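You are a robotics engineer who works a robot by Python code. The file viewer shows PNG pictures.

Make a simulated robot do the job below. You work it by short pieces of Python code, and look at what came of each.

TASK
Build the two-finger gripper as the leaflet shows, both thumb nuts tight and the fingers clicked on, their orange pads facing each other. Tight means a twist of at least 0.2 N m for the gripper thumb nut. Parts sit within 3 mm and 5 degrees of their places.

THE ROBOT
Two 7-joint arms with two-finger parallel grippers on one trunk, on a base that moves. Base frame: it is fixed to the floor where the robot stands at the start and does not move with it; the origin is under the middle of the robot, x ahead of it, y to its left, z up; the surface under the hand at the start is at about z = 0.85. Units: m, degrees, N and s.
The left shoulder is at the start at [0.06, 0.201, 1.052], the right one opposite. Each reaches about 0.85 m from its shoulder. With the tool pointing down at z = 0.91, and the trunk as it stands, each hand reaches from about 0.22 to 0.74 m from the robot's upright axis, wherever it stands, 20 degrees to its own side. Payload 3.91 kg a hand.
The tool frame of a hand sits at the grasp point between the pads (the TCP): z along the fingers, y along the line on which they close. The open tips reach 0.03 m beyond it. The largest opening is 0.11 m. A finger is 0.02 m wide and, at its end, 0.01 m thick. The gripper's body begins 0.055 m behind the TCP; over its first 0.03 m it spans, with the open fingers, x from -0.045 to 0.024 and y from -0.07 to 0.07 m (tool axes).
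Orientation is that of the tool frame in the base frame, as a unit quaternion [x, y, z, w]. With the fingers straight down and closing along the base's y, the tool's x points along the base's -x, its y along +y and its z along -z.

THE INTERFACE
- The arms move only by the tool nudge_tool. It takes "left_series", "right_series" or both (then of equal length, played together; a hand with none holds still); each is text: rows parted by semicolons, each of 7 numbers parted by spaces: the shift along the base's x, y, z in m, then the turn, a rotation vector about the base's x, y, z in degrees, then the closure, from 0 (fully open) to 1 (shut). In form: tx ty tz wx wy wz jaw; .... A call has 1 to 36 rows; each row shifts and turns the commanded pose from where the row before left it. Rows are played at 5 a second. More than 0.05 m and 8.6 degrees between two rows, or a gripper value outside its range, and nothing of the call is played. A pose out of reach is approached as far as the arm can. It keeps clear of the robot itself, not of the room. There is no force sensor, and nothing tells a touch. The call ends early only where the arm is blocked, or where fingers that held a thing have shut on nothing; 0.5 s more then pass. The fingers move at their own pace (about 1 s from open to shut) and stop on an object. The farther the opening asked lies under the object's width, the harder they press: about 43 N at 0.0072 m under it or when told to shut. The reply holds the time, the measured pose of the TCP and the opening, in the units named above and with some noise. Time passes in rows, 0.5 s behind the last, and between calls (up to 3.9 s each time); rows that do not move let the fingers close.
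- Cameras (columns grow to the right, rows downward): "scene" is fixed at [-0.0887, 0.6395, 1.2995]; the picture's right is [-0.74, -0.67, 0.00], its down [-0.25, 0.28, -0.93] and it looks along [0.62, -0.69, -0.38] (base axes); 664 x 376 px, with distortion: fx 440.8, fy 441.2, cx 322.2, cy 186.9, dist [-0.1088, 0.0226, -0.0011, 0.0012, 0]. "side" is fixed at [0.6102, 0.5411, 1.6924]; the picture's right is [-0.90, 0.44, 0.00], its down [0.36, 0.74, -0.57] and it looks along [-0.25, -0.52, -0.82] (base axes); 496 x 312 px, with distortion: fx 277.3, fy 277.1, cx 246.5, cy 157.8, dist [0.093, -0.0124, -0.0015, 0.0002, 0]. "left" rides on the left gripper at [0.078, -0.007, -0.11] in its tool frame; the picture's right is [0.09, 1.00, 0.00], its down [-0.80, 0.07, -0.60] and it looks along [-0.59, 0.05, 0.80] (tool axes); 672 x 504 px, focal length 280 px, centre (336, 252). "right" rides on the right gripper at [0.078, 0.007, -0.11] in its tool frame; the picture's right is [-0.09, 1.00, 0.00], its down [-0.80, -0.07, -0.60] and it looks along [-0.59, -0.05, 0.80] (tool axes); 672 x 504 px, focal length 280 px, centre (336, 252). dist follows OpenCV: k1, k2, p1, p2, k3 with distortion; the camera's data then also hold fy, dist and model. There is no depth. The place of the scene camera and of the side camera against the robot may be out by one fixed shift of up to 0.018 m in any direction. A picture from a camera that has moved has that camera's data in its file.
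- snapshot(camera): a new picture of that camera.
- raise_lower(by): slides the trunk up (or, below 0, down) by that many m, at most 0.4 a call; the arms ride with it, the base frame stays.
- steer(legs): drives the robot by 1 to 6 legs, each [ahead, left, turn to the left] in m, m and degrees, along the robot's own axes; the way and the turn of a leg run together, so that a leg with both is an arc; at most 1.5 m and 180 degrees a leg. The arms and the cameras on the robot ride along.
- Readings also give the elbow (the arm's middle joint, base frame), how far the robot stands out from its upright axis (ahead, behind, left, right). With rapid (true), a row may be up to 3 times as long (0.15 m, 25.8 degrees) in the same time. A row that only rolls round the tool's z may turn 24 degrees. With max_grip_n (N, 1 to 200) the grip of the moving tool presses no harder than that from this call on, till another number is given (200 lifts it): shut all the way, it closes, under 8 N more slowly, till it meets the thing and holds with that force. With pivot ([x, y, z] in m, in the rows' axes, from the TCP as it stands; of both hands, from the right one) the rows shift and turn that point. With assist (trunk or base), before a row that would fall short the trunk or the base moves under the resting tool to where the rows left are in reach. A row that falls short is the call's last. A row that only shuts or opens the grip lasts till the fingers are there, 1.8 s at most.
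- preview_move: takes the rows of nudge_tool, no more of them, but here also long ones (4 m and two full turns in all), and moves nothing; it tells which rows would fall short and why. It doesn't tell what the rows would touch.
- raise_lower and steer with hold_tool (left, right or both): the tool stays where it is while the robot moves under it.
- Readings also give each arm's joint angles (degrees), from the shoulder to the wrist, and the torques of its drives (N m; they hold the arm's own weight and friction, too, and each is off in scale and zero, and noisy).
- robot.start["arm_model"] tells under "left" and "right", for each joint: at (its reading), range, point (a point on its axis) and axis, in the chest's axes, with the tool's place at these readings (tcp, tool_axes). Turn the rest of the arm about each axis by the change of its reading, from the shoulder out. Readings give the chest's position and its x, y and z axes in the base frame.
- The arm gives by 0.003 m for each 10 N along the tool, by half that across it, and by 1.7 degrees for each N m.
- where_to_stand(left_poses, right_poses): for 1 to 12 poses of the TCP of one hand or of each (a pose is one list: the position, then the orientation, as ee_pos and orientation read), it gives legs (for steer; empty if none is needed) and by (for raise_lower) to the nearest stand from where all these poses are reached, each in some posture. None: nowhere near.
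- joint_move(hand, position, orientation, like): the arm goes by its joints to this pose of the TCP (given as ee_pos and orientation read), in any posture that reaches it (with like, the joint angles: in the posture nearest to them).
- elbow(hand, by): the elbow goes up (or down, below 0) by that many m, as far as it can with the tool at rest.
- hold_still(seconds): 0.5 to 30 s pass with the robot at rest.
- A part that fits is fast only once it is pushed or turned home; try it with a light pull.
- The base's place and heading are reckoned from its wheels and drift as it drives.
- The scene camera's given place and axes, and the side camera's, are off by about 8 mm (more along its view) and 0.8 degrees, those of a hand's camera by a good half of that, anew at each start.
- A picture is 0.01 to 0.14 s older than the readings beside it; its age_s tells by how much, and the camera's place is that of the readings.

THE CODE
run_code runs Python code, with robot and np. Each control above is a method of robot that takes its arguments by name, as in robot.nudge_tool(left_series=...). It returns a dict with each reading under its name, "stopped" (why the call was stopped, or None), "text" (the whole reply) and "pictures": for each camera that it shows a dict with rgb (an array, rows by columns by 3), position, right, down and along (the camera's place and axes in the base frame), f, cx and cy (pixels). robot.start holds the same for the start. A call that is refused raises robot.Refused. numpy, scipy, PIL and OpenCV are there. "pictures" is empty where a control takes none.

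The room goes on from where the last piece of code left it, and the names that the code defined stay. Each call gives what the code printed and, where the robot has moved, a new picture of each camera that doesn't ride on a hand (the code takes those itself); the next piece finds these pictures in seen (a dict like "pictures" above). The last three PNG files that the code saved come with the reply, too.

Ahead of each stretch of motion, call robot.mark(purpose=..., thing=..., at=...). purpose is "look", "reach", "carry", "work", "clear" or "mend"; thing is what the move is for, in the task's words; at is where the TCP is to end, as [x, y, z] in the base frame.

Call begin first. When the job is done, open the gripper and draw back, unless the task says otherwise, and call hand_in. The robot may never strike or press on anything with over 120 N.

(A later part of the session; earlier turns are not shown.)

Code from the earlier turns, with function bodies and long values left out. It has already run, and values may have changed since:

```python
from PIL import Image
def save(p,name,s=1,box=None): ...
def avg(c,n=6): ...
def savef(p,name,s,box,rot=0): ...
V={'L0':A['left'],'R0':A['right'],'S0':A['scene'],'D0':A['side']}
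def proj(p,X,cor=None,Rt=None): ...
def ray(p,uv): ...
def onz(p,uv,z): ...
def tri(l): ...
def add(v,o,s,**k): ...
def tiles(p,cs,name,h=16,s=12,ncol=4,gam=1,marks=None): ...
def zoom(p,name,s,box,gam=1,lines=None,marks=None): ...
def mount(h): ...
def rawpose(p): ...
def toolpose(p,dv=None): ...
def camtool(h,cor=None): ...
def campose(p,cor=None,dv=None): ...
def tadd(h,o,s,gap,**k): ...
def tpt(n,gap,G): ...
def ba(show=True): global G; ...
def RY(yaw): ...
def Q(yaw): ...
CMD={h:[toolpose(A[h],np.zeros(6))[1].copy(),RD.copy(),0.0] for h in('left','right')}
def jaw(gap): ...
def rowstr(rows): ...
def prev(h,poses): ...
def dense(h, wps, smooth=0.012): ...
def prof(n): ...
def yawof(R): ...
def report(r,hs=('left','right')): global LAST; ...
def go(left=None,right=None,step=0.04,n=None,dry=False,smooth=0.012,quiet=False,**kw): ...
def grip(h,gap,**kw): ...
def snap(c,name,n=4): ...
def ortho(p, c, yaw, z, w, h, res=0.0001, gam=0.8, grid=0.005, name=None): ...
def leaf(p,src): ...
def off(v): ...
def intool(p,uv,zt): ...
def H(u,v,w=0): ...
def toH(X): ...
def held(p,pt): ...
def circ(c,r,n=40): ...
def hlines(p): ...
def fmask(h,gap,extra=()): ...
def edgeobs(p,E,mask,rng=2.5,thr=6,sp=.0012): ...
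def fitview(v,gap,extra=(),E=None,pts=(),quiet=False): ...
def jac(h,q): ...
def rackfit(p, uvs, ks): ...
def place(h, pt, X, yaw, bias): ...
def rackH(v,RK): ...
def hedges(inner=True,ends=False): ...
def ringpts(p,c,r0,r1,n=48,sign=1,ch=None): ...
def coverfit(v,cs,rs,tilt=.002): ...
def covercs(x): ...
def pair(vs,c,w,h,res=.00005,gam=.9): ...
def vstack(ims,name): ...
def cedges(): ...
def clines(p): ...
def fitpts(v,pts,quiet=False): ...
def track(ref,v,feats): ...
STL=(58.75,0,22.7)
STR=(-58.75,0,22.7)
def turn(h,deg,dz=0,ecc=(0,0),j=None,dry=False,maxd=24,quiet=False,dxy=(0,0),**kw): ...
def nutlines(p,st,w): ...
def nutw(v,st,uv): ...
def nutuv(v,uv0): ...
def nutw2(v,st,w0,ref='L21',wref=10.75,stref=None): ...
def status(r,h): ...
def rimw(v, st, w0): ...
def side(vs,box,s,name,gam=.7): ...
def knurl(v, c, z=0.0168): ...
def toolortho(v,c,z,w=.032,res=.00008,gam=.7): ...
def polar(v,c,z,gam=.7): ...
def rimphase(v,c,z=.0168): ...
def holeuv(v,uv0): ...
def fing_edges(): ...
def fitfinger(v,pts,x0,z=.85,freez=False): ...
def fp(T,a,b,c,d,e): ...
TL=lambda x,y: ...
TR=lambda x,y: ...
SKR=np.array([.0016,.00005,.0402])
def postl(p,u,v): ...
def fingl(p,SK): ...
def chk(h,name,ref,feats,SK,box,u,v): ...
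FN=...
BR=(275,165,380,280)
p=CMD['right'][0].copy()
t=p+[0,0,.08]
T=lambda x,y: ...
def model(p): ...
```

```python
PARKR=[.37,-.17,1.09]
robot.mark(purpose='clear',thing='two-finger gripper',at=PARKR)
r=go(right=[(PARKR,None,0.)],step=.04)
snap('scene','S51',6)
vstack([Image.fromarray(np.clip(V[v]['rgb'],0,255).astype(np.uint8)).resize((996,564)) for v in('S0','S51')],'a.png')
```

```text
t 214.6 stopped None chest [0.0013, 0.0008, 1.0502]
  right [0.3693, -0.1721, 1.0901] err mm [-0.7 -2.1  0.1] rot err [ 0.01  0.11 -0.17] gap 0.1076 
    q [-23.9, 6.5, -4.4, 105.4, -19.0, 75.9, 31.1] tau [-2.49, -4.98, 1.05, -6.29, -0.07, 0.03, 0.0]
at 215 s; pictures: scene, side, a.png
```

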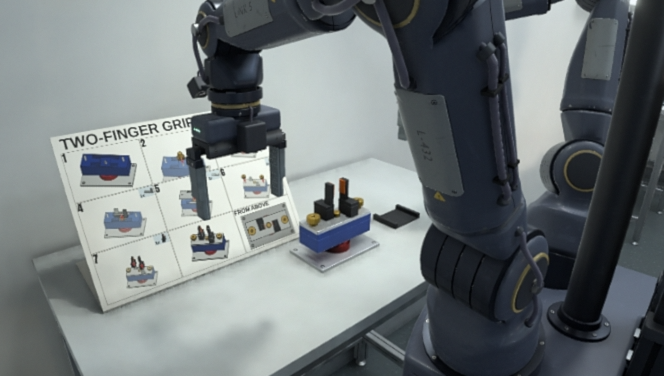

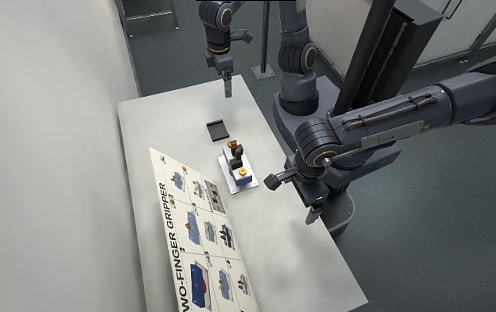

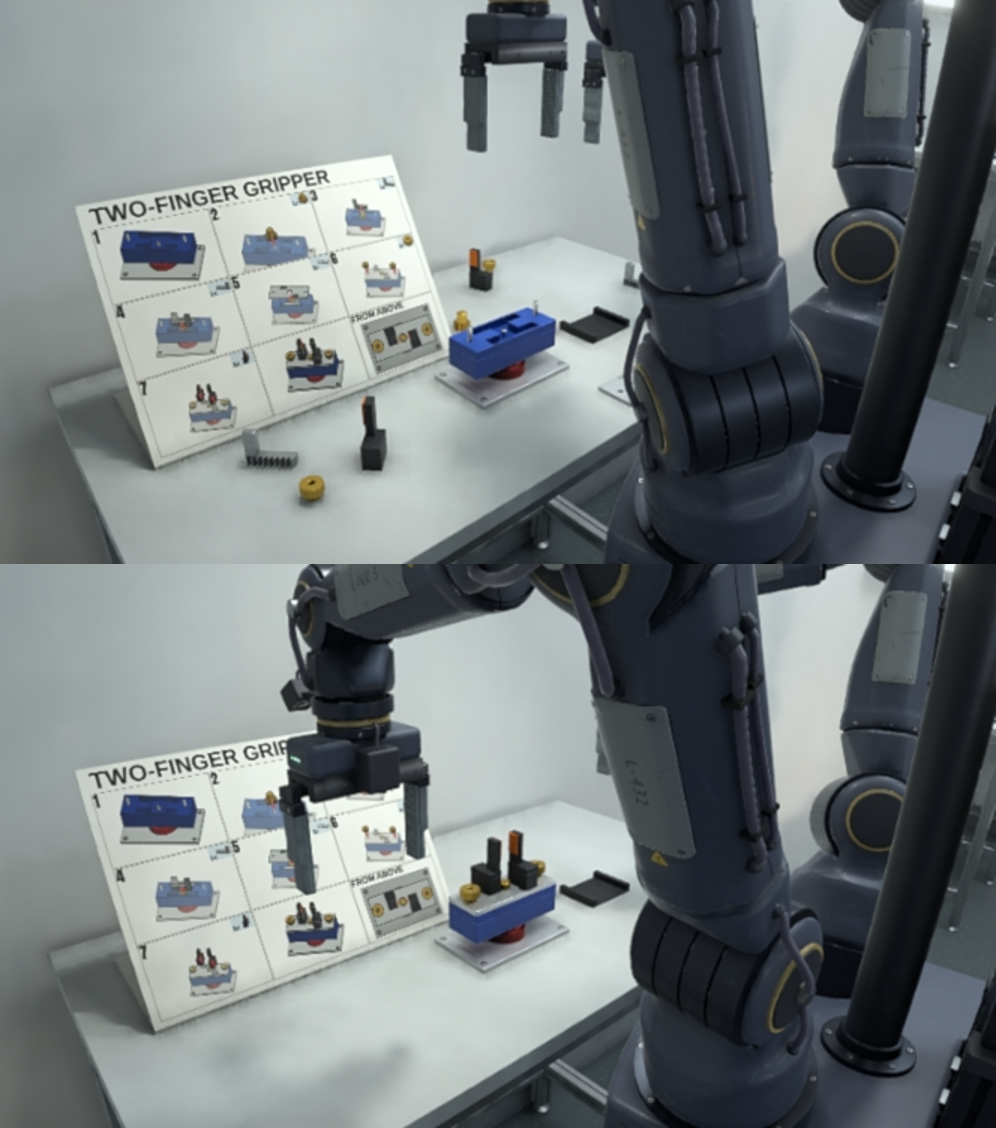

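Request:
hand_in()

```text
Handed in.
```

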